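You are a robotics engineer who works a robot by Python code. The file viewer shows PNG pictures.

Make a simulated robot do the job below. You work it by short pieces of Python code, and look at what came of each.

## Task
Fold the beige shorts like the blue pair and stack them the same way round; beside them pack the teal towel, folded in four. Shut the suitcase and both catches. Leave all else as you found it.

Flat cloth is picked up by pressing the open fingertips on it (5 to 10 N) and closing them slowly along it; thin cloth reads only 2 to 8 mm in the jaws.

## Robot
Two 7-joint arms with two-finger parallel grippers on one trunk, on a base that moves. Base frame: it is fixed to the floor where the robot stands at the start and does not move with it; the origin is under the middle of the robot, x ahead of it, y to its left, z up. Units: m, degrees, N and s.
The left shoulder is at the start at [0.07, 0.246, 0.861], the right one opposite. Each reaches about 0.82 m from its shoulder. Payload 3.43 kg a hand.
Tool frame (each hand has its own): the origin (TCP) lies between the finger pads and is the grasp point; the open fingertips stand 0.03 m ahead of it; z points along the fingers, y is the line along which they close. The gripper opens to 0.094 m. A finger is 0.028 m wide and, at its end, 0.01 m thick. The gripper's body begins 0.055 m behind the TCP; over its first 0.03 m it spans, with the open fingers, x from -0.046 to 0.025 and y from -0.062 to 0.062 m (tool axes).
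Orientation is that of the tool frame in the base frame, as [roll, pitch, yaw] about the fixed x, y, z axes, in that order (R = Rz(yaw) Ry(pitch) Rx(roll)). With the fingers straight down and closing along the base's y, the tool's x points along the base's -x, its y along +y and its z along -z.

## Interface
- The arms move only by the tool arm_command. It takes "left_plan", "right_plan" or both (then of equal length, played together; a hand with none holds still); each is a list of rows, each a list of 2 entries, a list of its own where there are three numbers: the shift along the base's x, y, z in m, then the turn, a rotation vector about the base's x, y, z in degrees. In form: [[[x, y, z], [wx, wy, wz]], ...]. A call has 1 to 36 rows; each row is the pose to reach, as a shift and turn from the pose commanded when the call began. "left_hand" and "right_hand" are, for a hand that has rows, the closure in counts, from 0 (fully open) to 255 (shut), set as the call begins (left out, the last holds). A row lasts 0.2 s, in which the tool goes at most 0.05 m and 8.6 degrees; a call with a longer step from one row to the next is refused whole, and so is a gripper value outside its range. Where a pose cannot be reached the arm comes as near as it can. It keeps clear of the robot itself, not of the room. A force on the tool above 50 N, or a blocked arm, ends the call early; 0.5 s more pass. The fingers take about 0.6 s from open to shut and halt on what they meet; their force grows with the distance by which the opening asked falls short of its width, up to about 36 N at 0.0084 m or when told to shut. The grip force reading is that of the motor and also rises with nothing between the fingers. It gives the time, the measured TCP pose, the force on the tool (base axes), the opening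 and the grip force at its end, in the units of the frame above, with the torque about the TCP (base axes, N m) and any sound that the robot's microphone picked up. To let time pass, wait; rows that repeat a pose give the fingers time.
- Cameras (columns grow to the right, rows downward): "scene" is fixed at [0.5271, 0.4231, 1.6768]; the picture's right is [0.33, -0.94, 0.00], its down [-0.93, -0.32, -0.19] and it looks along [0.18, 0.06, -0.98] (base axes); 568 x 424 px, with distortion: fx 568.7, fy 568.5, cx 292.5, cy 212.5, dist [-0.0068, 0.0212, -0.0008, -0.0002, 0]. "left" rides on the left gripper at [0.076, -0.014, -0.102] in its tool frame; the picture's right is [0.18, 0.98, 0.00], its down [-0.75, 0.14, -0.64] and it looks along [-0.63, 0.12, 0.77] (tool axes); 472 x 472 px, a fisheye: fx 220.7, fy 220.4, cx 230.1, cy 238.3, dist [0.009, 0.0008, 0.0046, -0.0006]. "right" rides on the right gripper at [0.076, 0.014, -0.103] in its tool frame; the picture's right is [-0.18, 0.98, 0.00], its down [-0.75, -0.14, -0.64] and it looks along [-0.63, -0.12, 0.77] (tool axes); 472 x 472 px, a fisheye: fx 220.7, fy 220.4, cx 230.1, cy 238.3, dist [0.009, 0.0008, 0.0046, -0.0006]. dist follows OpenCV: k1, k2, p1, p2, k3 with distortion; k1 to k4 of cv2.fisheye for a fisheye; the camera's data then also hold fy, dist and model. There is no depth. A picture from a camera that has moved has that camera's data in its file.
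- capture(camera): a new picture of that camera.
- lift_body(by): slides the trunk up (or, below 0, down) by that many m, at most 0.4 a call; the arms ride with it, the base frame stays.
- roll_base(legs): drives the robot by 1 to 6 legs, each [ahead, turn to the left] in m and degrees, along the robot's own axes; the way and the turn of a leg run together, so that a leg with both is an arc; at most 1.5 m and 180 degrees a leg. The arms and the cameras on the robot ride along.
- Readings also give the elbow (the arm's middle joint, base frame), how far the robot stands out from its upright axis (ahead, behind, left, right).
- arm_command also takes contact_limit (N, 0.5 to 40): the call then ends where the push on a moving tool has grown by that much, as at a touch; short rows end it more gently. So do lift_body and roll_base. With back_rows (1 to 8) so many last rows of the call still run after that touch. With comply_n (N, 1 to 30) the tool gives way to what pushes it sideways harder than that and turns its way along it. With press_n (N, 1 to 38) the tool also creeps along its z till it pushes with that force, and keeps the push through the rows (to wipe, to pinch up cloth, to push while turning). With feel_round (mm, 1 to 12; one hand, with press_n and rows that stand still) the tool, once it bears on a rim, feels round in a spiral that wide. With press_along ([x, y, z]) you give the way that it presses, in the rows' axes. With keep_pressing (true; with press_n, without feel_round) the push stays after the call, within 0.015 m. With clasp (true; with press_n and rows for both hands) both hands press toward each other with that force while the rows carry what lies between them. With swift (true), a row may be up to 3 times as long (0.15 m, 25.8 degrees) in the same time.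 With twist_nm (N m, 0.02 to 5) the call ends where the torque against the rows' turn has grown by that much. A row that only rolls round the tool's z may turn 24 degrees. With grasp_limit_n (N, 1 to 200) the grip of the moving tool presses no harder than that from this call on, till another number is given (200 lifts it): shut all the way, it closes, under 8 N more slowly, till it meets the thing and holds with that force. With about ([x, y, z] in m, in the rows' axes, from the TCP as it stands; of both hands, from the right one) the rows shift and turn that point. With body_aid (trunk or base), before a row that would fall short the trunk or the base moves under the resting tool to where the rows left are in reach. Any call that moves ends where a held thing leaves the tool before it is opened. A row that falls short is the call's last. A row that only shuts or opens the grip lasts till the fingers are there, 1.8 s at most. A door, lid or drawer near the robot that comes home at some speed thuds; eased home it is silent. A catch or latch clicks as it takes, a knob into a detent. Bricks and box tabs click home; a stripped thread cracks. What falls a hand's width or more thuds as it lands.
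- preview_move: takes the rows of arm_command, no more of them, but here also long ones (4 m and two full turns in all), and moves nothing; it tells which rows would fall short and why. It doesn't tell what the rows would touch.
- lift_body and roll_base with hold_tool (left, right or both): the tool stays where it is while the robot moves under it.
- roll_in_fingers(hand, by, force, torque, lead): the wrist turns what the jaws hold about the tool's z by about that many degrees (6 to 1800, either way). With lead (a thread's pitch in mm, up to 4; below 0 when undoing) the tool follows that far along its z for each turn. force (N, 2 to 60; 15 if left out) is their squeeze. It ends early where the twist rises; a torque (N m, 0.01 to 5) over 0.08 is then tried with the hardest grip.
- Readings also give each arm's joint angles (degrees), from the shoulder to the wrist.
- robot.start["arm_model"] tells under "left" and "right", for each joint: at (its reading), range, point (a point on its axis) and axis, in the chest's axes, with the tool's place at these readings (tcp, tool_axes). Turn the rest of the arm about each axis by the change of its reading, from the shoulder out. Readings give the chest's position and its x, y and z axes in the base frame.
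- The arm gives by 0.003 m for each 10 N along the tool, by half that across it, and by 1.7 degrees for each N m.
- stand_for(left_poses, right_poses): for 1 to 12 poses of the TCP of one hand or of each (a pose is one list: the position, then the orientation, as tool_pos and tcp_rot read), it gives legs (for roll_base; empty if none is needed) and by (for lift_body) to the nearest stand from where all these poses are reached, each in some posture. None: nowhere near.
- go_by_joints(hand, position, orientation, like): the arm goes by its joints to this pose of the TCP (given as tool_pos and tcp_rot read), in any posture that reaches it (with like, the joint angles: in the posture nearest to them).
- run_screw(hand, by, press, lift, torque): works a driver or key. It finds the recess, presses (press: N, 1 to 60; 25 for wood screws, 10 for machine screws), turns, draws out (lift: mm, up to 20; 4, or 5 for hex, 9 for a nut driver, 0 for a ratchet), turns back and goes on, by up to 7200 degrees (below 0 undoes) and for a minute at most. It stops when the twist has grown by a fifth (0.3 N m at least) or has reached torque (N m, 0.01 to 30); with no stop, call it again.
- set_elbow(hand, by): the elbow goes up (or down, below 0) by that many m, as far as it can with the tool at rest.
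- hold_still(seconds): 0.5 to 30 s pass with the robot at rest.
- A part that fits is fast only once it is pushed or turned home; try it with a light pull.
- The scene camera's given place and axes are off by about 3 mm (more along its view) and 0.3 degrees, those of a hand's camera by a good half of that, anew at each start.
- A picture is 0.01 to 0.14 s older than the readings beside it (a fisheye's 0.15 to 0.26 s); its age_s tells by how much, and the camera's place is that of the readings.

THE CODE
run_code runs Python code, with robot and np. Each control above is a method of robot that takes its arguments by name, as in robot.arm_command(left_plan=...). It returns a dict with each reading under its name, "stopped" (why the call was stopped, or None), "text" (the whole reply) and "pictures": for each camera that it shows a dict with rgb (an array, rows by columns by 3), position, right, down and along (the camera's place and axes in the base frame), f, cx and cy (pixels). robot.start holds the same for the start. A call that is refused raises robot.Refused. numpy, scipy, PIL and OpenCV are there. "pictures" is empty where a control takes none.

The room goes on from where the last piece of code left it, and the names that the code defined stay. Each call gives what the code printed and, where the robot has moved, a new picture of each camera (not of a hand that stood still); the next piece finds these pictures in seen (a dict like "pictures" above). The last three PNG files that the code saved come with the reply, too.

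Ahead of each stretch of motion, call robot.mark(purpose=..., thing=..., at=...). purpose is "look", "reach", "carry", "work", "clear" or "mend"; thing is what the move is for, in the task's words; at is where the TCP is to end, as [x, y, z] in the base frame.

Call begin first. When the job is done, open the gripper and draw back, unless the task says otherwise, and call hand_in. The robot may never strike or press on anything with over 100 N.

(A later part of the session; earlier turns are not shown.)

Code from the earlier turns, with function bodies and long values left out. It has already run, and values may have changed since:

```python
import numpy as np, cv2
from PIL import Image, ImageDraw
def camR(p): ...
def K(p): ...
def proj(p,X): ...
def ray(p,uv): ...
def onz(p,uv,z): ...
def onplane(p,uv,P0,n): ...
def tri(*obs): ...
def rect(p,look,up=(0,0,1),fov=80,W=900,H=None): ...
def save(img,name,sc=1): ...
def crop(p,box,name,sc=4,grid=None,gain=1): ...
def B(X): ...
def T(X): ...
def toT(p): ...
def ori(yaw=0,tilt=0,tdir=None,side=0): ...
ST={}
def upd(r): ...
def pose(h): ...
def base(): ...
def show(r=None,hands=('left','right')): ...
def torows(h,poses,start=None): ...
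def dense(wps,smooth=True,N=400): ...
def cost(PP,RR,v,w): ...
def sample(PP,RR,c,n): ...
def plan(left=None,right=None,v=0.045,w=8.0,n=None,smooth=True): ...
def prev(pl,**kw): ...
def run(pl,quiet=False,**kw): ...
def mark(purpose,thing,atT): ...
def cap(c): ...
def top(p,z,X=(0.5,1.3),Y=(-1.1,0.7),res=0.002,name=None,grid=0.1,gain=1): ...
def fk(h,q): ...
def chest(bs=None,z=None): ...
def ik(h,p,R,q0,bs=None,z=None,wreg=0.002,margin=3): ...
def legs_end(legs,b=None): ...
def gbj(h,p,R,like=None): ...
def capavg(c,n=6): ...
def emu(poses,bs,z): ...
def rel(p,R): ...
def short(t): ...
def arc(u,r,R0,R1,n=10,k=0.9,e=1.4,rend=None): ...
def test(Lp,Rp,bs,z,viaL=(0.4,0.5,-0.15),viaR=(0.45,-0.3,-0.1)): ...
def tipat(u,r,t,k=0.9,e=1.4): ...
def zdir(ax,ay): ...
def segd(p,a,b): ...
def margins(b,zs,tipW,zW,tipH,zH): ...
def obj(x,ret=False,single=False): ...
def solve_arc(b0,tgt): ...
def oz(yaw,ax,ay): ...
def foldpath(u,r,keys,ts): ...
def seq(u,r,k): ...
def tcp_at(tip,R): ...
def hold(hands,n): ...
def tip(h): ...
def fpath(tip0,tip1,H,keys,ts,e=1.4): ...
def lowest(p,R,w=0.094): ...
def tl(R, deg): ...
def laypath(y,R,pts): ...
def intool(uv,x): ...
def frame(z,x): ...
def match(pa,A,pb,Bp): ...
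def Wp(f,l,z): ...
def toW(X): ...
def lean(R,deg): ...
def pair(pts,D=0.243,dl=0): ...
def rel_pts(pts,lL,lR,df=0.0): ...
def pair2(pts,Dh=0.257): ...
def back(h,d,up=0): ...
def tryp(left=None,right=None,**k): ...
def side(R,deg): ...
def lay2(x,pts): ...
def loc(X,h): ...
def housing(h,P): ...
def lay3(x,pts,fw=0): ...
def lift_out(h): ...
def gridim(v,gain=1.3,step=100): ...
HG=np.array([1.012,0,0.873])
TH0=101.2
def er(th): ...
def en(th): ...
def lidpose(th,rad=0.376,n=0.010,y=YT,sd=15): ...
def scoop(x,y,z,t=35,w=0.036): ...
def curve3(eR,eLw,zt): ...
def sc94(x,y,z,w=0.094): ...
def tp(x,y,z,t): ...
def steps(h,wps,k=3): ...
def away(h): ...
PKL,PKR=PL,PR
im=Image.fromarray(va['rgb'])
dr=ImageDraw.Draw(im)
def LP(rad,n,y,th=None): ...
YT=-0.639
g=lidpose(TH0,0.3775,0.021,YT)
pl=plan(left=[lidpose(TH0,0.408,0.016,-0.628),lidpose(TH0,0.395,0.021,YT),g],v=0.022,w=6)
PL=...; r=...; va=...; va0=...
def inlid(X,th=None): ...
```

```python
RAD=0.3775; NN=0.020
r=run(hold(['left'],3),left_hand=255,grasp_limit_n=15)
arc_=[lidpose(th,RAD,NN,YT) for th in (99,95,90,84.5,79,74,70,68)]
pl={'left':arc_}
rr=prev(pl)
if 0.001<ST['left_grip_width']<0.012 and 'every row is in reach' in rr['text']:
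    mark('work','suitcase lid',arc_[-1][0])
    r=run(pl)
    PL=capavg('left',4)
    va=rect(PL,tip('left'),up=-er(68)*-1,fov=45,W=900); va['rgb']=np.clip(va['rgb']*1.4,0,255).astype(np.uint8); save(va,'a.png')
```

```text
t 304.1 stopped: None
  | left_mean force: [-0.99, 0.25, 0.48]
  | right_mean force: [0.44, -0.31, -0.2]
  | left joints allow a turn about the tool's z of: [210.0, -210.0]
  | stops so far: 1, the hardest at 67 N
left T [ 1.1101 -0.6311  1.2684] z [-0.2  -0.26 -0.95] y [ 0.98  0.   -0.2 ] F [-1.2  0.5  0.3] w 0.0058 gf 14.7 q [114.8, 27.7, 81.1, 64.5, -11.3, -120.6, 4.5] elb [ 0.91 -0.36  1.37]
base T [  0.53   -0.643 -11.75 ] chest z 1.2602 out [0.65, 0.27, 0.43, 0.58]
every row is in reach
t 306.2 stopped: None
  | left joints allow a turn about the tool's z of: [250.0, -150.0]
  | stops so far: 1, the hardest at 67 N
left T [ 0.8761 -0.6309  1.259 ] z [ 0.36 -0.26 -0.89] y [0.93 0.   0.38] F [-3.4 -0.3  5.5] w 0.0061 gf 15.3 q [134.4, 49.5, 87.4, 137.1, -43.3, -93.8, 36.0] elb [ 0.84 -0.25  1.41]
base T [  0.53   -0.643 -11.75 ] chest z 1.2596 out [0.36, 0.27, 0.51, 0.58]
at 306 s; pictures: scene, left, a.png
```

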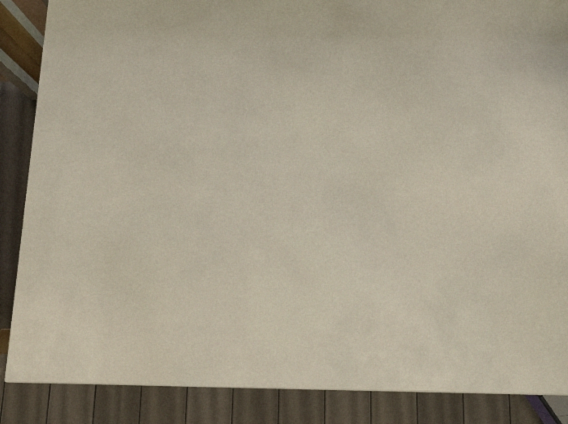

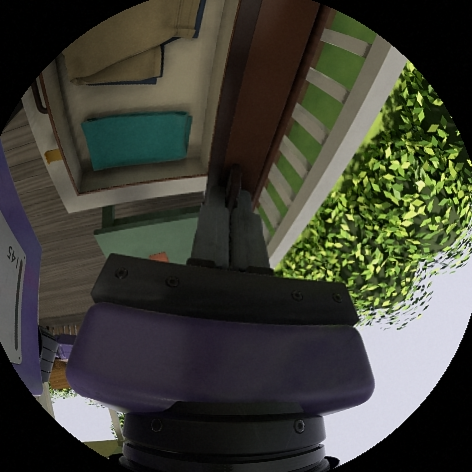

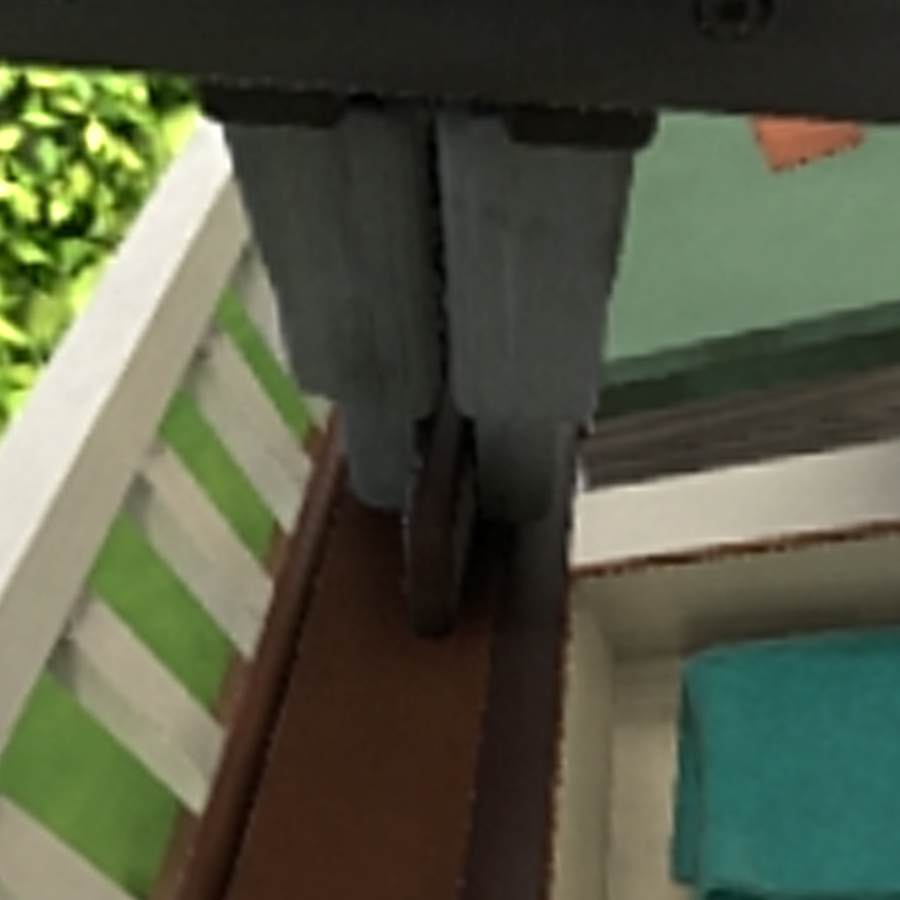

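```python
print(legs_end([[-0.33,11.7]]))
mark('work','suitcase lid',pose('left')[0])
r=upd(robot.roll_base(legs=[[-0.33,11.7]],hold_tool='left')); show(r)
print(inlid(tip('left'),68))
F=T(ST['left_wrist_force']); print('rad',F@er(68),'tan',F@en(68))
PL=capavg('left',4)
va=rect(PL,tip('left'),up=er(68),fov=45,W=900); va['rgb']=np.clip(va['rgb']*1.4,0,255).astype(np.uint8); save(va,'a.png')
```

```text
[ 0.2019 -0.6096 -0.05  ]
t 313.2 stopped: None
  | stops so far: 1, the hardest at 67 N
left T [ 0.885  -0.6266  1.2612] z [ 0.36 -0.26 -0.9 ] y [0.93 0.01 0.37] F [-5.1  2.5  6. ] w 0.0065 gf 16.0 q [107.6, 0.7, 90.1, 41.3, -53.6, -92.2, -23.8] elb [ 0.56 -0.39  1.35]
right T [ 0.4874 -1.1284  1.0411] z [ 0.  0. -1.] y [0.86 0.51 0.  ] F [ 1.1 -0.7 -0.5] w 0.0 gf 25.6 q [113.6, 126.3, 70.4, 125.4, 37.3, 120.9, -160.5] elb [ 0.16 -1.11  1.19]
base T [ 0.213 -0.611  0.85 ] chest z 1.2598 out [0.7, 0.27, 0.31, 0.58]
[ 0.3785  0.0277 -0.6343]
rad 7.468055497323662 tan -2.467283006685004
at 313 s; pictures: scene, right, left, a.png
```

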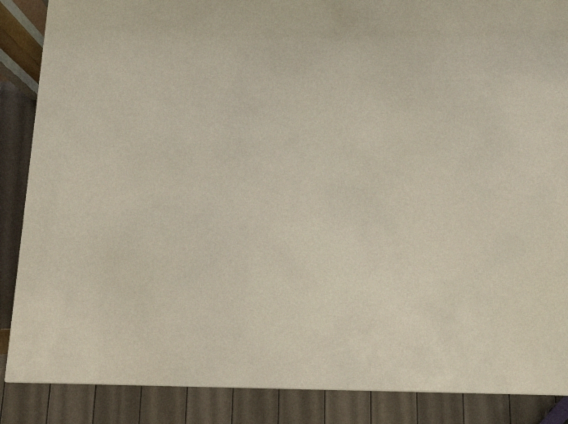

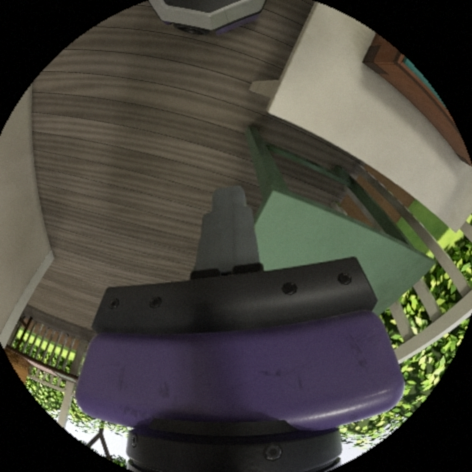

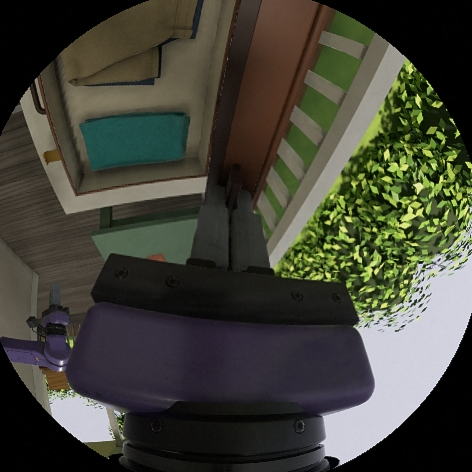

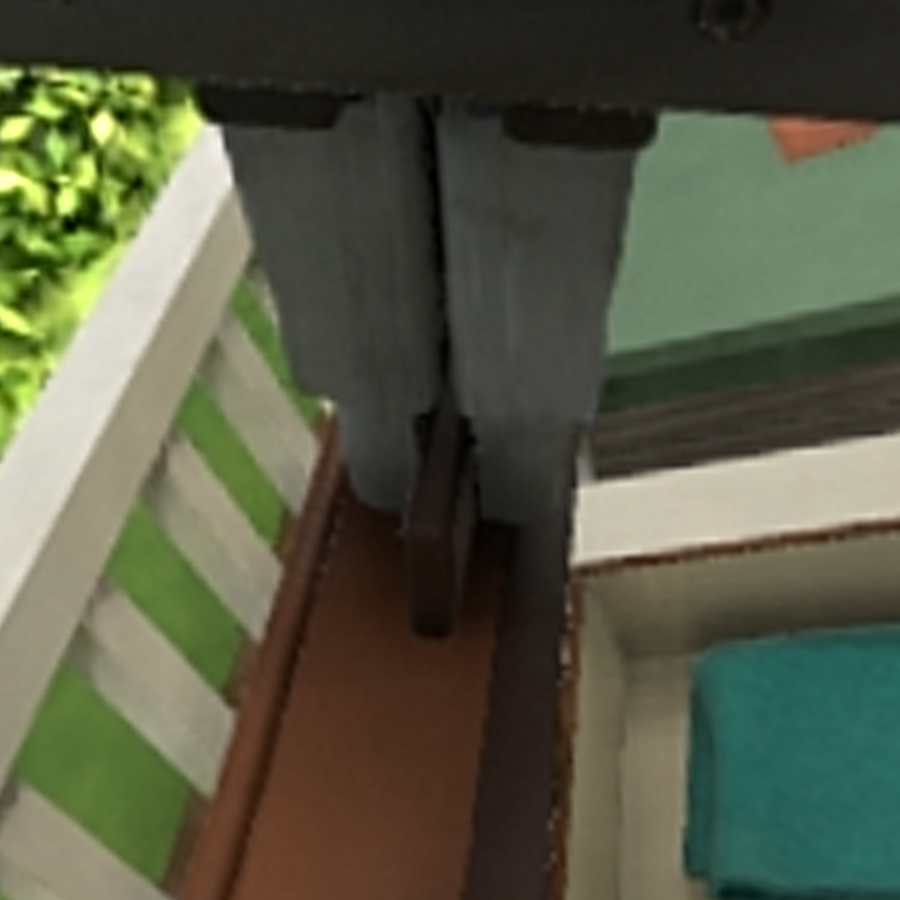

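```python
YT=-0.6335
ths=[67,62,56,50,44,38,33,30]
arc_=[lidpose(th,0.380+0.0015*(68-th)/38,NN,YT) for th in ths]
rr=prev({'left':arc_+[lidpose(th,0.382,NN,YT) for th in(24,18,12,6,0)]})
if 'every row is in reach' in rr['text']:
    mark('work','suitcase lid',lidpose(0,0.382,NN,YT)[0])
    r=run({'left':arc_})
    F=T(ST['left_wrist_force']); print('rad',F@er(30),'tan',F@en(30), inlid(tip('left'),30))
    PL=capavg('left',4)
    va=rect(PL,tip('left'),up=er(30),fov=45,W=900); va['rgb']=np.clip(va['rgb']*1.4,0,255).astype(np.uint8); save(va,'a.png')
```

```text
every row is in reach
t 315.5 stopped: None
  | left joints allow a turn about the tool's z of: [180.0, -190.0]
  | stops so far: 1, the hardest at 67 N
left T [ 0.6678 -0.6281  1.0942] z [ 0.84 -0.26 -0.48] y [0.5  0.   0.87] F [ 1.2 -6.7 -3.4] w 0.0058 gf 14.5 q [104.5, 23.4, 65.3, 129.7, -129.3, -89.9, 53.8] elb [ 0.55 -0.27  1.32]
base T [ 0.213 -0.611  0.85 ] chest z 1.2592 out [0.49, 0.27, 0.41, 0.58]
rad -2.745121852559337 tan -2.341084989955999 [ 0.3797  0.0194 -0.636 ]
at 316 s; pictures: scene, left, a.png
```

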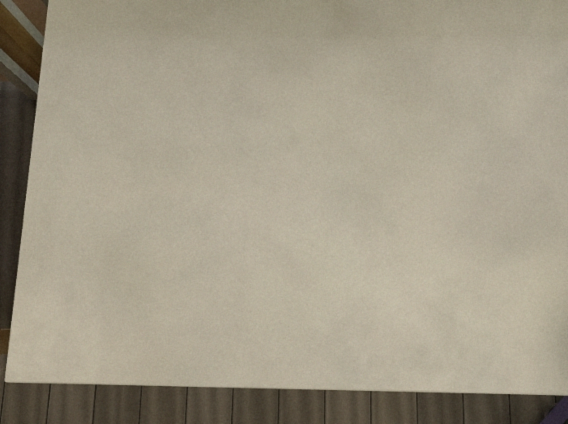

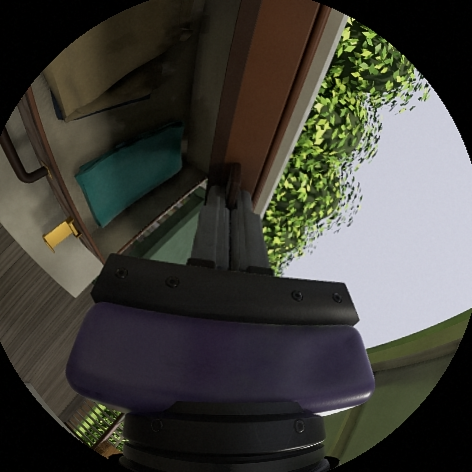

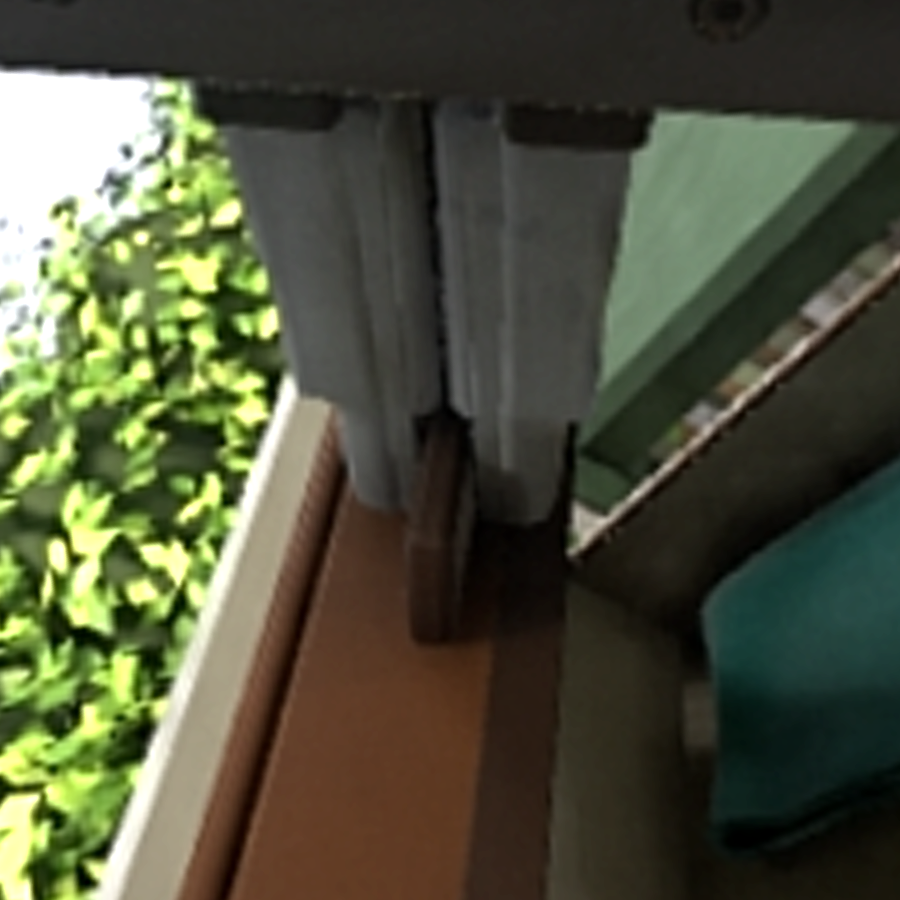

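```python
YT=-0.6395
arc_=[lidpose(th,0.379,NN,YT) for th in(27,21.5,16,11,7,4,2.5)]
r=run({'left':arc_})
F=T(ST['left_wrist_force']); print('rad',F@er(2.5),'tan',F@en(2.5), inlid(tip('left'),2.5))
if r['stopped'] is None:
    p,R=pose('left')
    r=run({'left':[lidpose(th,0.379,NN,YT) for th in(1.7,1.0,0.5,0.1,-0.3,-0.7)]},contact_limit=7)
    print(tip('left'),inlid(tip('left'),0))
PL=capavg('left',4); PR=capavg('right',2)
va=rect(PL,tip('left'),up=(0,0,1),fov=100,W=1100,H=700); va['rgb']=np.clip(va['rgb']*1.3,0,255).astype(np.uint8); save(va,'a.png')
```

```text
t 317.5 stopped: None
  | left joints allow a turn about the tool's z of: [290.0, -80.0]
  | stops so far: 1, the hardest at 67 N
left T [ 0.6049 -0.6292  0.9101] z [ 0.97 -0.25 -0.04] y [0.04 0.   1.  ] F [-1.2 -0.5 -4.4] w 0.0058 gf 15.1 q [75.5, -3.1, 34.9, 104.9, -146.7, -135.9, 99.2] elb [ 0.55 -0.39  1.16]
base T [ 0.213 -0.611  0.85 ] chest z 1.2593 out [0.42, 0.27, 0.31, 0.58]
rad 1.0040184609424978 tan -4.448028207420911 [ 0.3794  0.0193 -0.6368]
t 319.3 stopped: stopped in row 6 (left hand): the force on the tool changed by as much as was asked; the commanded pose now lies on the row's line, as far along as the tool got
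  | left joints allow a turn about the tool's z of: [290.0, -80.0]
  | stops so far: 1, the hardest at 67 N
  | stopped in row 6 (left hand): the force on the tool changed by as much as was asked; the commanded pose now lies on the row's line, as far along as the tool got
left T [ 0.6039 -0.6296  0.8927] z [ 0.97 -0.25  0.  ] y [-0.  0.  1.] F [-0.   3.5 -1.5] w 0.0058 gf 14.2 q [72.9, -6.3, 31.8, 99.7, -144.8, -138.6, 103.5] elb [ 0.55 -0.41  1.15]
base T [ 0.213 -0.611  0.85 ] chest z 1.2591 out [0.42, 0.27, 0.31, 0.58]
[ 0.6329 -0.6373  0.8928] [ 0.3791  0.0198 -0.6373]
at 319 s; pictures: scene, left, a.png
```

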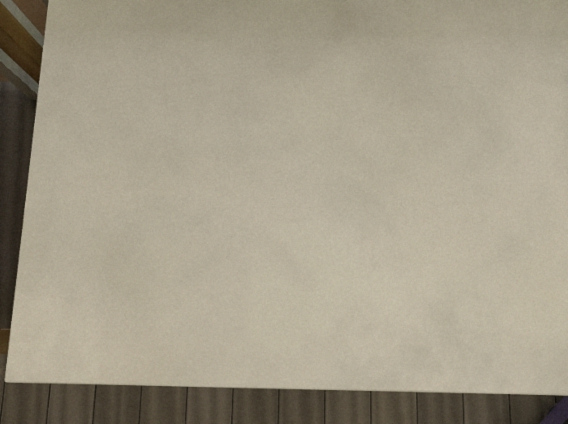

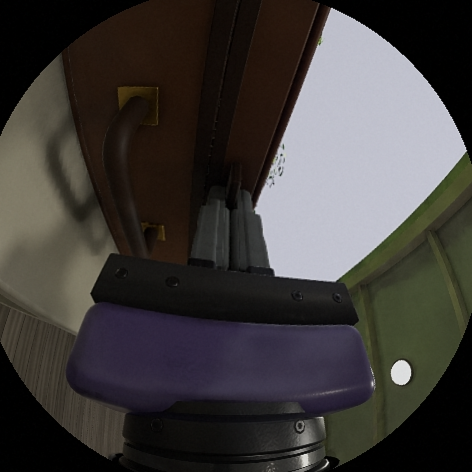

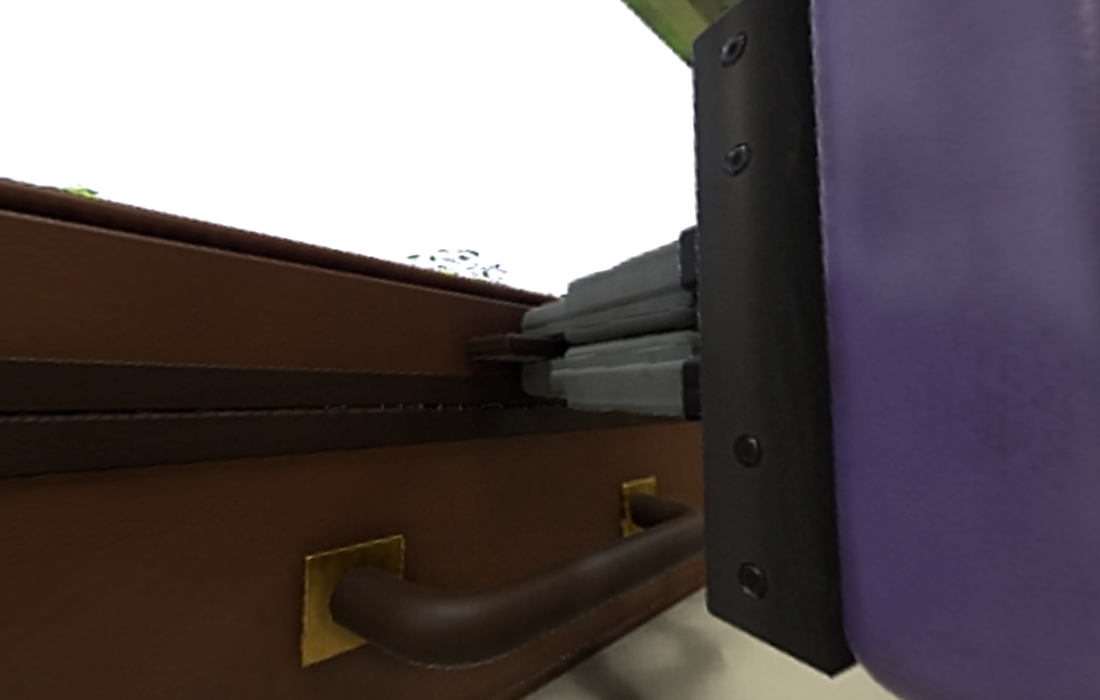

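```python
def cp(x,y,z,pitch=84,sd=0): R=tl(ori(-90,sd),pitch); return (tcp_at((x,y,z),R),R)
YC=-0.817
pre=cp(0.555,YC,0.818)
mid=(np.array([0.49,-0.95,0.93]),tl(ori(-75),42))
pl=plan(right=[mid,pre],v=0.048,w=8.3)
rest=[cp(0.59,YC,0.813),cp(0.594,YC,0.845),cp(0.603,YC,0.865),cp(0.615,YC,0.878),cp(0.63,YC,0.882)]
print(len(pl['right'])); rr=prev({'right':pl['right']+rest})
q=ST['right_joint angles']
for p,R in pl['right']+rest:
    q,e1,e2,el=ik('right',p,R,q); print(p.round(3),q,e1,el,housing('right',(p,R)).round(3))
```

```text
11
right hand would fall short: row 3, 4, 5, 6, 7, 8, 9, 10, 11, 12, 13, 14, 15, 16 (row 3: joint 4 at its end (1 is at the shoulder); short by 0.017 m and 4.0 degrees; another posture of the arm reaches the last pose; with body_aid the robot looks for a place from which the rows are in reach)
[ 0.488 -1.092  1.02 ] [ 118.8  135.5   64.1  134.    35.3  113.5 -152.7] 0.0 [ 0.13 -1.08  1.16] [ 0.441 -1.003  1.132]
[ 0.488 -1.058  1.   ] [ 119.6  144.    58.   141.    33.8  102.5 -144.7] 0.0004 [ 0.11 -1.05  1.14] [ 0.431 -0.969  1.106]
[ 0.489 -1.025  0.98 ] [ 112.8  144.    53.9  141.    42.    82.5 -134. ] 0.017 [ 0.09 -1.05  1.16] [ 0.422 -0.935  1.079]
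[ 0.489 -0.994  0.96 ] [ 105.9  144.    47.1  141.    45.7   59.1 -123.8] 0.0299 [ 0.08 -1.05  1.18] [ 0.414 -0.902  1.052]
[ 0.49  -0.964  0.94 ] [ 101.2  144.    35.2  141.    35.1   34.1 -106.1] 0.035 [ 0.07 -1.04  1.19] [ 0.408 -0.87   1.023]
[ 0.491 -0.937  0.92 ] [101.8 144.   20.5 141.   -9.3  22.6 -64.8] 0.0259 [ 0.07 -1.04  1.19] [ 0.402 -0.842  0.995]
[ 0.494 -0.91   0.9  ] [105.1 144.    8.9 141.  -44.5  26.4 -37.4] 0.0067 [ 0.07 -1.03  1.17] [ 0.398 -0.816  0.966]
[ 0.5   -0.885  0.88 ] [111.5 144.   -1.9 135.9 -72.4  29.5 -14.7] 0.0 [ 0.08 -1.03  1.15] [ 0.397 -0.791  0.937]
[ 0.507 -0.861  0.861] [120.4 144.  -12.6 127.3 -97.7  36.4   5.3] 0.0 [ 0.1  -1.02  1.11] [ 0.4   -0.767  0.908]
[ 0.516 -0.838  0.841] [ 130.8  144.   -23.5  117.5 -114.4   47.3   16.4] 0.0 [ 0.12 -1.02  1.08] [ 0.405 -0.744  0.878]
[ 0.525 -0.817  0.821] [ 143.1  144.   -35.8  106.4 -124.6   61.6   21.2] 0.0 [ 0.16 -1.01  1.05] [ 0.412 -0.722  0.847]
[ 0.56  -0.817  0.816] [ 149.7  144.   -37.5  103.8 -119.3   59.6   20.2] 0.0 [ 0.19 -1.01  1.04] [ 0.447 -0.722  0.842]
[ 0.564 -0.817  0.848] [ 146.8  141.9  -34.9  111.3 -114.8   57.8   15.4] 0.0 [ 0.18 -1.02  1.05] [ 0.451 -0.722  0.874]
[ 0.573 -0.817  0.868] [ 146.   141.1  -33.1  115.4 -110.8   56.    12. ] 0.0 [ 0.18 -1.03  1.05] [ 0.46  -0.722  0.894]
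[ 0.585 -0.817  0.881] [ 146.6  140.9  -31.8  117.5 -107.    54.2    9.3] 0.0 [ 0.18 -1.03  1.05] [ 0.472 -0.722  0.907]
[ 0.6   -0.817  0.885] [ 148.6  141.5  -31.3  117.3 -104.    52.4    7.9] 0.0 [ 0.19 -1.03  1.04] [ 0.487 -0.722  0.911]
at 319 s; pictures: scene
```

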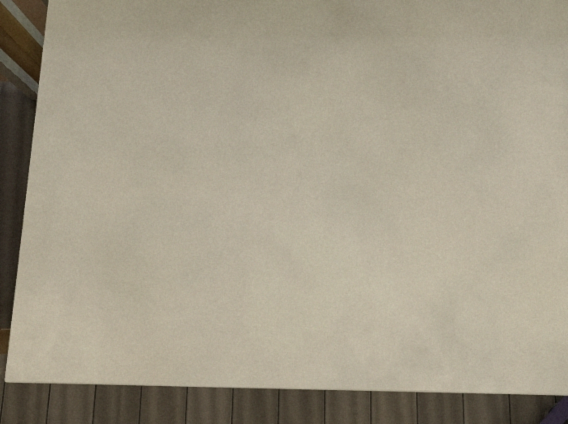

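```python
cands={'a':[(np.array([0.48,-1.06,0.91]),tl(ori(-72),25)),(np.array([0.485,-0.94,0.845]),tl(ori(-85),58))],
       'b':[(np.array([0.475,-1.07,0.88]),tl(ori(-75),30)),(np.array([0.485,-0.95,0.83]),tl(ori(-90),68))],
       'c':[(np.array([0.49,-1.04,0.90]),tl(ori(-85),10)),(np.array([0.495,-0.90,0.84]),tl(ori(-90),45))],
       'd':[(np.array([0.50,-1.08,0.94]),tl(ori(-80),45)),(np.array([0.50,-0.96,0.845]),tl(ori(-90),80))]}
PLS={}
for k,v_ in cands.items():
    pl=plan(right=v_+[pre],v=0.048,w=8.3); PLS[k]=pl
    print(k,len(pl['right'])); rr=prev({'right':pl['right']+rest})
```

```text
a 11
every row is in reach
b 12
every row is in reach
c 13
every row is in reach
d 14
every row is in reach
at 319 s; pictures: scene
```

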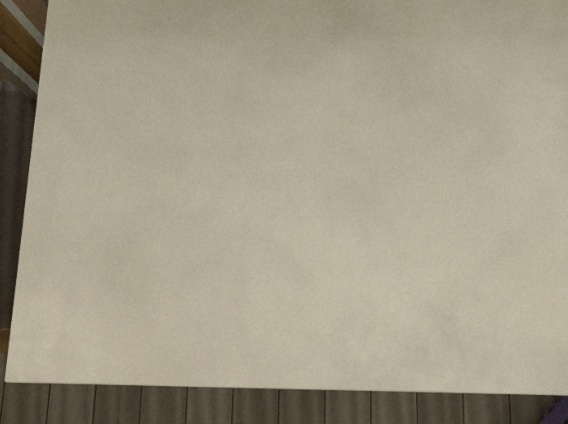

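```python
pl=dict(PLS['a']); n=len(pl['right'])
p,R=pose('left')
pl['left']=[(p+np.array([0,0.001,-0.002])*min(1,(i+1)/4),R) for i in range(n)]
mark('reach','right catch',pre[0])
r=run(pl,left_hand=255,right_hand=255,grasp_limit_n=200)
PR=capavg('right',5)
vc=rect(PR,(0.615,YC,0.85),up=(0,0,1),fov=50,W=1000); vc['rgb']=np.clip(vc['rgb']*1.7,0,255).astype(np.uint8); save(vc,'c.png')
```

```text
t 322.5 stopped: None
  | left joints allow a turn about the tool's z of: [290.0, -80.0]
  | right joints allow a turn about the tool's z of: [160.0, -190.0]
  | stops so far: 1, the hardest at 67 N
right T [ 0.5249 -0.8174  0.8211] z [ 0.99  0.   -0.1 ] y [0.1  0.   0.99] F [ 2.9 -1.4  0.3] w 0.0 gf 25.2 q [141.6, 146.0, -33.2, 106.3, -126.3, 58.7, 23.1] elb [ 0.15 -1.01  1.05]
left T [ 0.6039 -0.6296  0.8926] z [ 0.97 -0.25  0.01] y [-0.01  0.    1.  ] F [-0.7  3.7  5.9] w 0.0058 gf 35.7 q [72.7, -6.4, 31.7, 99.3, -144.9, -138.6, 103.6] elb [ 0.54 -0.41  1.15]
base T [ 0.213 -0.611  0.85 ] chest z 1.2592 out [0.42, 0.27, 0.31, 0.47]
at 322 s; pictures: scene, right, c.png
```

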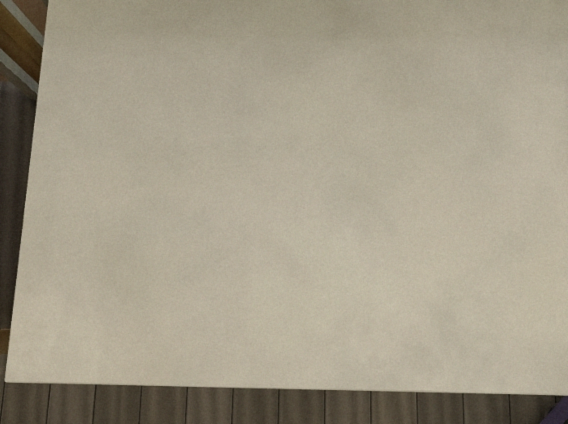

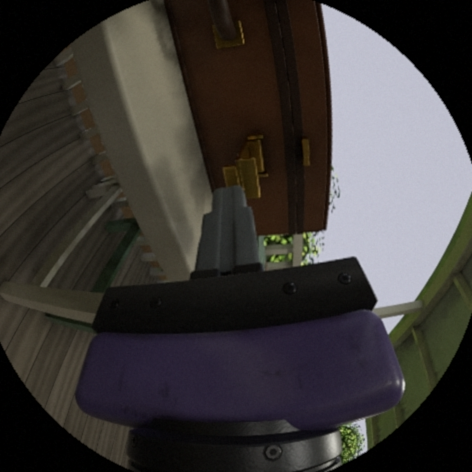

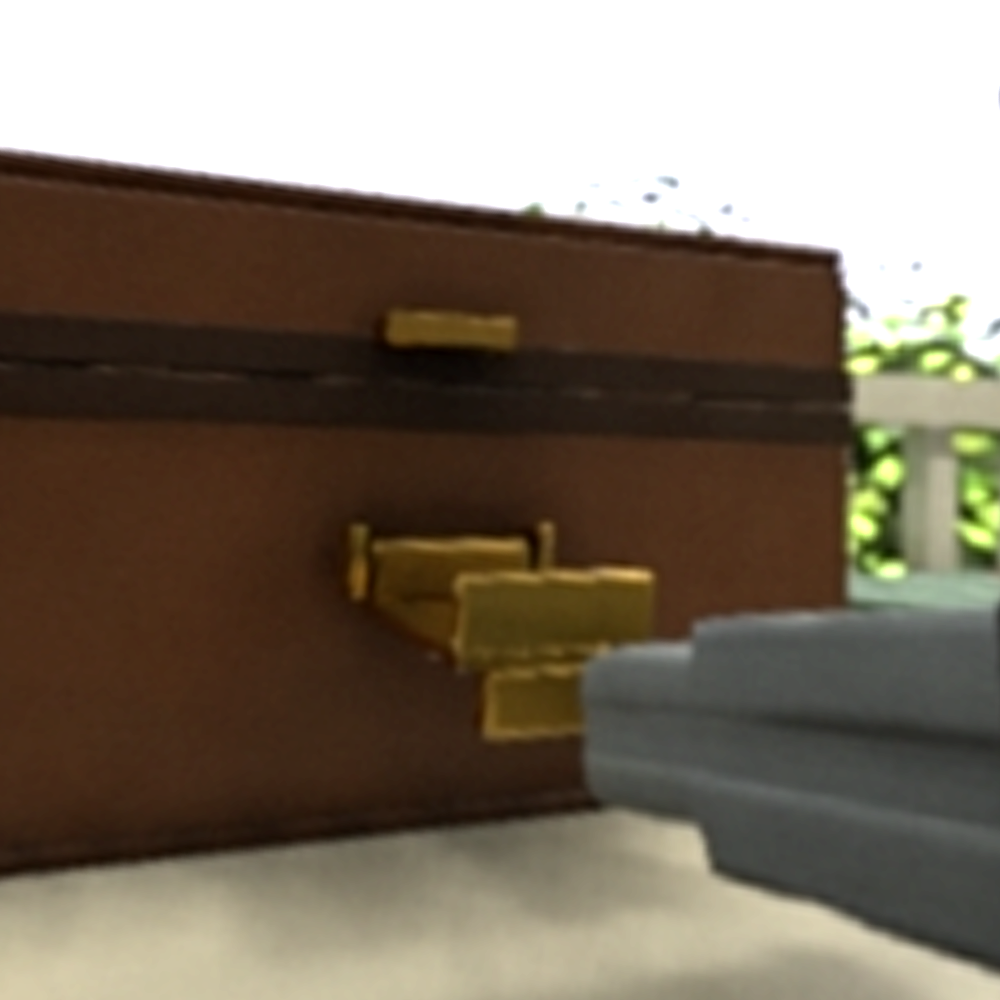

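```python
vt=rect(PKR,(0.605,YC,0.835),up=(1,0,0),fov=24,W=800); vt['rgb']=np.clip(vt['rgb']*1.2,0,255).astype(np.uint8); save(vt,'a.png')
print(PKR['position'],PR['position'])
for nm,uv in[('lip TL',(458,577)),('lip BL',(458,668)),('thumb TL',(485,675)),('thumb BL',(485,740)),('flap root TL',(375,543)),('flap root BL',(375,600))]:
    print(nm,[onplane(vc,uv,(0,y,0),(0,1,0)).round(4) for y in(-0.799,-0.803)])
for nm,uv in[('lip TL',(458,577)),('lip TR',(652,570))]: print(nm,onplane(vc,uv,(0.578,0,0),(1,0,0)).round(4))
for nm,uv in[('keeper TL',(388,313)),('keeper BR',(517,348)),('br L top',(357,525)),('br L bot',(357,598)),('br R top',(546,522))]: print(nm,onplane(vc,uv,(0.630,0,0),(1,0,0)).round(4))
print('seam',onplane(vc,(450,383),(0.64,0,0),(1,0,0)),'corner',onplane(vc,(850,408),(0.64,0,0),(1,0,0)))
```

```text
[ 0.6618 -0.6863  1.0826] [ 0.4247 -0.741   0.846 ]
lip TL [array([ 0.5882, -0.799 ,  0.8369]), array([ 0.5995, -0.803 ,  0.8363])]
lip BL [array([ 0.5882, -0.799 ,  0.8223]), array([ 0.5995, -0.803 ,  0.8207])]
thumb TL [array([ 0.5761, -0.799 ,  0.8228]), array([ 0.5865, -0.803 ,  0.8212])]
thumb BL [array([ 0.576, -0.799,  0.813]), array([ 0.5865, -0.803 ,  0.8108])]
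flap root TL [array([ 0.6393, -0.799 ,  0.8415]), array([ 0.6541, -0.803 ,  0.8411])]
flap root BL [array([ 0.6392, -0.799 ,  0.8298]), array([ 0.6539, -0.803 ,  0.8286])]
lip TL [ 0.578  -0.7954  0.8375]
lip TR [ 0.578  -0.8289  0.838 ]
keeper TL [ 0.63   -0.799   0.8873]
keeper BR [ 0.63   -0.8268  0.882 ]
br L top [ 0.63   -0.7929  0.8452]
br L bot [ 0.63   -0.7929  0.8309]
br R top [ 0.63   -0.8334  0.8458]
seam [ 0.64   -0.8155  0.8753] corner [ 0.64   -0.9209  0.8741]
at 322 s; pictures: a.png
```

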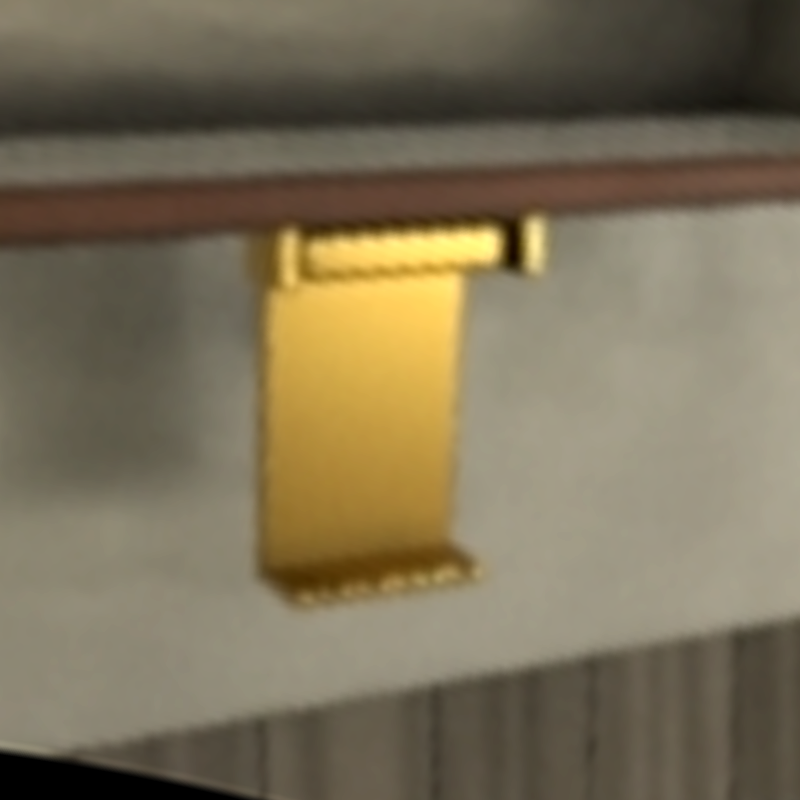

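```python
for nm,a,b in[('lip TL',(297,600),(458,577)),('lip TR',(482,570),(652,570)),('lip BL',(263,575),(458,665)),('knuckle TL',(308,270),(375,543)),('knuckle TR',(500,258),(527,540)),('br L',(290,280),(360,525)),('br R',(537,268),(549,522))]:
    print(nm,*tri((vt,a),(vc,b)))
```

```text
lip TL [ 0.5776 -0.7965  0.8382] [9.4, 9.2]
lip TR [ 0.5776 -0.8292  0.8383] [3.5, 3.3]
lip BL [ 0.5779 -0.7968  0.8249] [9.8, 10.0]
knuckle TL [ 0.6272 -0.797   0.8423] [9.4, 6.9]
knuckle TR [ 0.6272 -0.8288  0.8426] [6.7, 4.9]
br L [ 0.6263 -0.7933  0.8456] [5.7, 4.2]
br R [ 0.6258 -0.833   0.8463] [6.3, 4.5]
at 322 s; pictures: none, as the robot has not moved
```

```python
YC=-0.813
def cC(x,z,y,pitch=82,sd=0):
    R=tl(ori(-90,sd),pitch); return (np.array([x,y,z])-R.apply([0,0.01,0.03]),R)
def catchpath(y,sd=0):
    return [cC(0.565,0.811,y,80,sd),cC(0.578,0.809,y,80,sd),cC(0.587,0.811,y,80,sd),cC(0.587,0.822,y,81,sd),cC(0.587,0.837,y,82,sd),cC(0.591,0.854,y,83,sd),cC(0.599,0.869,y,84,sd),cC(0.607,0.877,y,85,sd)]
pl={'right':catchpath(YC)}
rr=prev(pl)
if 'every row is in reach' in rr['text']:
    mark('work','right catch',cC(0.623,0.884,YC,85)[0])
    r=run(pl); show(None,('left',))
    PR=capavg('right',4)
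    vc=rect(PR,(0.615,YC,0.87),up=(0,0,1),fov=50,W=1000); vc['rgb']=np.clip(vc['rgb']*1.7,0,255).astype(np.uint8); save(vc,'c.png')
```

```text
every row is in reach
t 324.7 stopped: None
  | right joints allow a turn about the tool's z of: [160.0, -180.0]
  | stops so far: 1, the hardest at 67 N
right T [ 0.5767 -0.8129  0.8696] z [ 1.   -0.   -0.09] y [ 0.09 -0.    1.  ] F [ 4.1 -2.  -1.9] w 0.0 gf 25.7 q [152.9, 136.6, -41.0, 114.5, -108.6, 63.5, 9.3] elb [ 0.21 -1.04  1.05]
base T [ 0.213 -0.611  0.85 ] chest z 1.2594 out [0.42, 0.27, 0.31, 0.51]
left T [ 0.6039 -0.6296  0.8926] z [ 0.97 -0.25  0.01] y [-0.01  0.    1.  ] F [-1.8  4.5  6.4] w 0.0058 gf 35.8 q [72.7, -6.4, 31.7, 99.3, -145.0, -138.7, 103.6] elb [ 0.54 -0.41  1.15]
base T [ 0.213 -0.611  0.85 ] chest z 1.2594 out [0.42, 0.27, 0.31, 0.51]
at 325 s; pictures: scene, right, c.png
```

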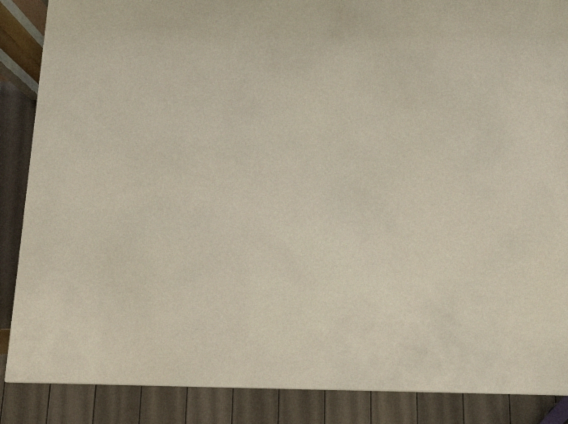

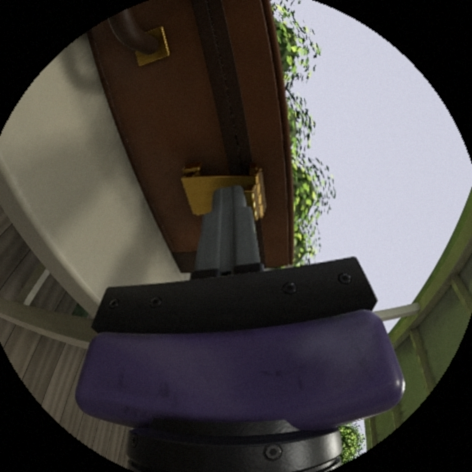

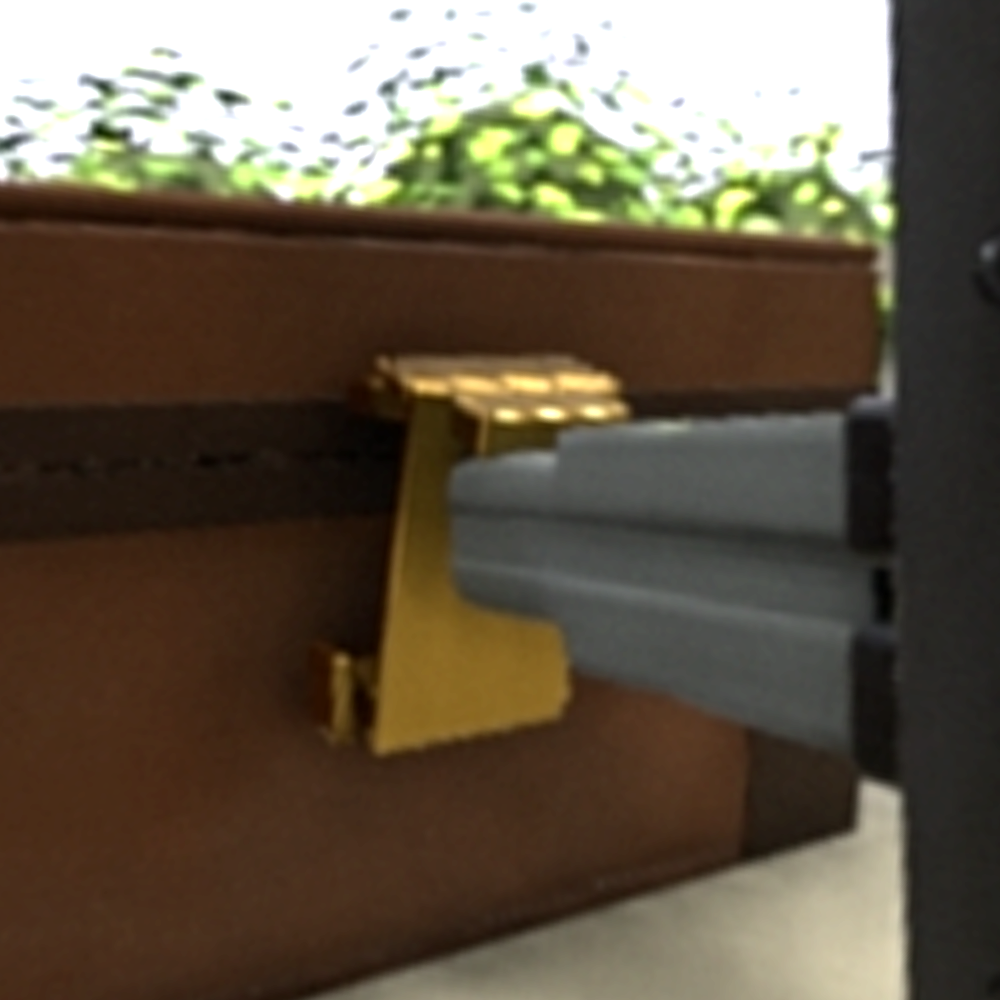

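```python
pl={'right':[cC(x,z,YC,85) for x,z in[(0.612,0.880),(0.617,0.882),(0.621,0.883),(0.624,0.883),(0.627,0.883),(0.630,0.883)]]}
r=run(pl,contact_limit=16); show(None,('left',))
p,R=pose('right'); print('C',p+R.apply([0,0.01,0.03]))
PR=capavg('right',4)
vc=rect(PR,(0.625,YC,0.87),up=(0,0,1),fov=50,W=1000); vc['rgb']=np.clip(vc['rgb']*1.7,0,255).astype(np.uint8); save(vc,'c.png')
```

```text
t 326.4 stopped: None
  | right joints allow a turn about the tool's z of: [160.0, -180.0]
  | stops so far: 1, the hardest at 67 N
right T [ 0.594  -0.8139  0.8752] z [ 1.    0.   -0.09] y [ 0.09 -0.    1.  ] F [-10.   -4.4   0.4] w 0.0 gf 25.8 q [155.2, 136.6, -40.4, 114.5, -105.5, 61.2, 8.6] elb [ 0.21 -1.04  1.05]
base T [ 0.213 -0.611  0.75 ] chest z 1.2595 out [0.43, 0.27, 0.31, 0.51]
left T [ 0.6078 -0.631   0.8926] z [ 0.97 -0.24  0.01] y [-0.01  0.    1.  ] F [ 9.4 -0.1  3.3] w 0.0058 gf 36.0 q [72.7, -6.5, 31.9, 98.7, -144.6, -138.3, 103.4] elb [ 0.55 -0.41  1.15]
base T [ 0.213 -0.611  0.75 ] chest z 1.2595 out [0.43, 0.27, 0.31, 0.51]
C [ 0.6248 -0.8138  0.8825]
at 327 s; pictures: scene, right, left, c.png
```

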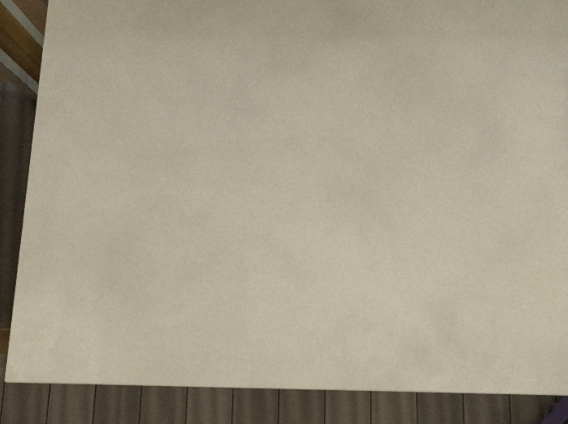

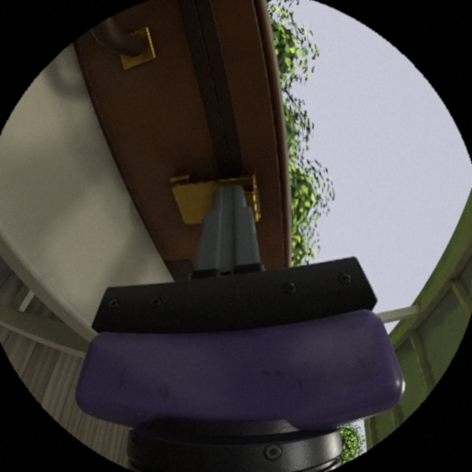

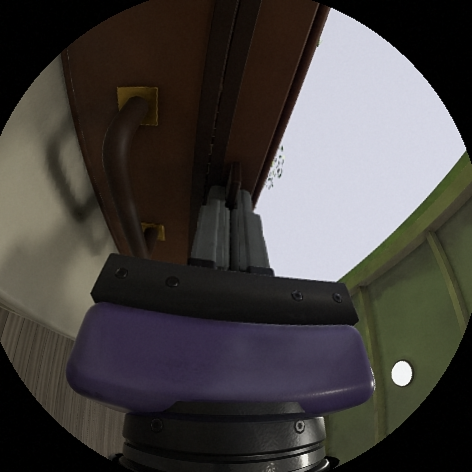

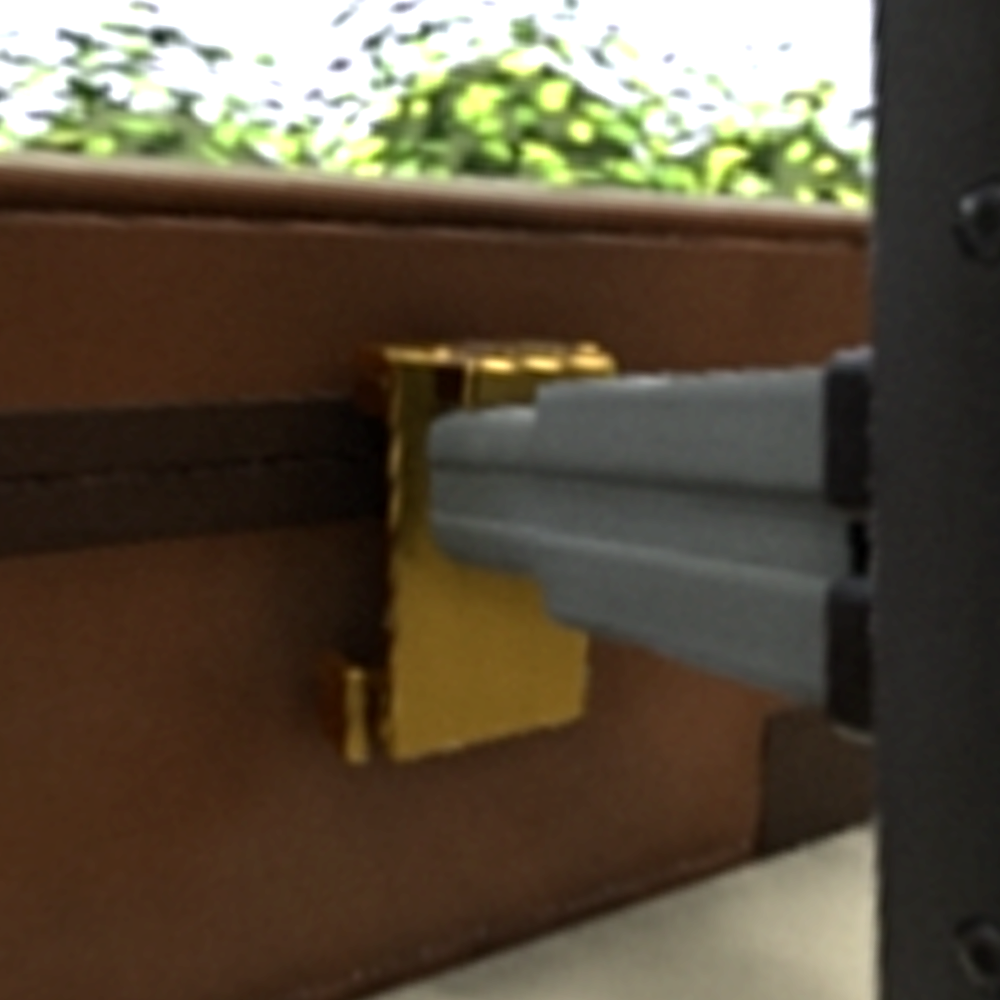

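```python
print(r['text']); print([k for k in r if k!='pictures']); print([k for k in robot.start])
for nm,uv in[('plate BL',(398,760)),('plate TL',(392,365)),('lip end',(355,348)),('br top',(356,668)),('br root',(322,660)),('thumb TL',(470,368))]:
    print(nm,[onplane(vc,uv,(0,y,0),(0,1,0)).round(4) for y in(-0.798,-0.795)])
```

```text
clock: 326.4
left_tool_pos: [0.772, -0.4143, 0.8926]
left_tcp_rot: [89.6, -0.1, 93.7]
left_wrist_force: [9.0, 2.8, 3.3]
left_wrist_torque: [-0.15, -0.26, 1.08]
left_grip_width: 0.0058
left_grip_force: 36.0
left_joint angles: [72.7, -6.5, 31.9, 98.7, -144.6, -138.3, 103.4]
left_elbow: [0.645, -0.222, 1.151]
right_tool_pos: [0.8149, -0.5926, 0.8752]
right_tcp_rot: [95.0, -0.2, 108.1]
right_wrist_force: [-8.2, -7.3, 0.4]
right_wrist_torque: [-0.01, 0.04, 0.13]
right_grip_width: 0.0
right_grip_force: 25.8
right_joint angles: [155.2, 136.6, -40.4, 114.5, -105.5, 61.2, 8.6]
right_elbow: [0.524, -0.927, 1.047]
right joints allow a turn about the tool's z of: [160.0, -180.0]
trunk travel left (down, up): [-0.839, 0.001]
robot x, y, heading: [0.3903, -0.5163, 18.6]
stands out: [0.43, 0.27, 0.31, 0.51]
chest position: [0.3888, -0.5171, 1.2595]
chest axes: [[0.9482, 0.3178, 0.0008], [-0.3178, 0.9482, 0.0], [-0.0007, -0.0002, 1.0]]
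stops so far: 1, the hardest at 67 N
['stopped', 'text', 'clock', 'left_tool_pos', 'left_tcp_rot', 'left_wrist_force', 'left_wrist_torque', 'left_grip_width', 'left_grip_force', 'left_joint angles', 'left_elbow', 'right_tool_pos', 'right_tcp_rot', 'right_wrist_force', 'right_wrist_torque', 'right_grip_width', 'right_grip_force', 'right_joint angles', 'right_elbow', "right joints allow a turn about the tool's z of", 'trunk travel left (down, up)', 'robot x, y, heading', 'stands out', 'chest position', 'chest axes', 'stops so far']
['stopped', 'text', 'clock', 'left_tool_pos', 'left_tcp_rot', 'left_wrist_force', 'left_wrist_torque', 'left_grip_width', 'left_grip_force', 'left_joint angles', 'left_elbow', 'right_tool_pos', 'right_tcp_rot', 'right_wrist_force', 'right_wrist_torque', 'right_grip_width', 'right_grip_force', 'right_joint angles', 'right_elbow', 'trunk travel left (down, up)', 'robot x, y, heading', 'stands out', 'chest position', 'chest axes', 'pictures', 'arm_model']
plate BL [array([ 0.629 , -0.798 ,  0.8319]), array([ 0.6223, -0.795 ,  0.8352])]
plate TL [array([ 0.6285, -0.798 ,  0.8896]), array([ 0.6218, -0.795 ,  0.89  ])]
lip end [array([ 0.6416, -0.798 ,  0.8914]), array([ 0.6342, -0.795 ,  0.8917])]
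br top [array([ 0.6444, -0.798 ,  0.8413]), array([ 0.637 , -0.795 ,  0.8441])]
br root [array([ 0.6598, -0.798 ,  0.838 ]), array([ 0.6515, -0.795 ,  0.841 ])]
thumb TL [array([ 0.606 , -0.798 ,  0.8904]), array([ 0.6004, -0.795 ,  0.8908])]
at 327 s; pictures: none, as the robot has not moved
```

```python
PR=capavg('right',12)
vc=rect(PR,(0.63,-0.80,0.865),up=(0,0,1),fov=28,W=1000); vc['rgb']=np.clip(vc['rgb']*2.2,0,255).astype(np.uint8); save(vc,'c.png')
im=Image.fromarray(vc['rgb']); dr=ImageDraw.Draw(im)
for x,c in((0.622,'cyan'),(0.628,'yellow'),(0.645,'red')):
    dr.line([tuple(proj(vc,np.array([x,-0.7975,z]))) for z in(0.82,0.90)],fill=c)
p,R=pose('right')
for xx in(0.014,0.010):
    dr.line([tuple(proj(vc,p+R.apply([xx,y,z]))) for y,z in[(0.01,0.015),(0.01,0.03),(-0.01,0.03),(-0.01,0.015)]],fill='lime')
im.save('a.png')
```

```text
at 327 s; pictures: c.png, a.png
```

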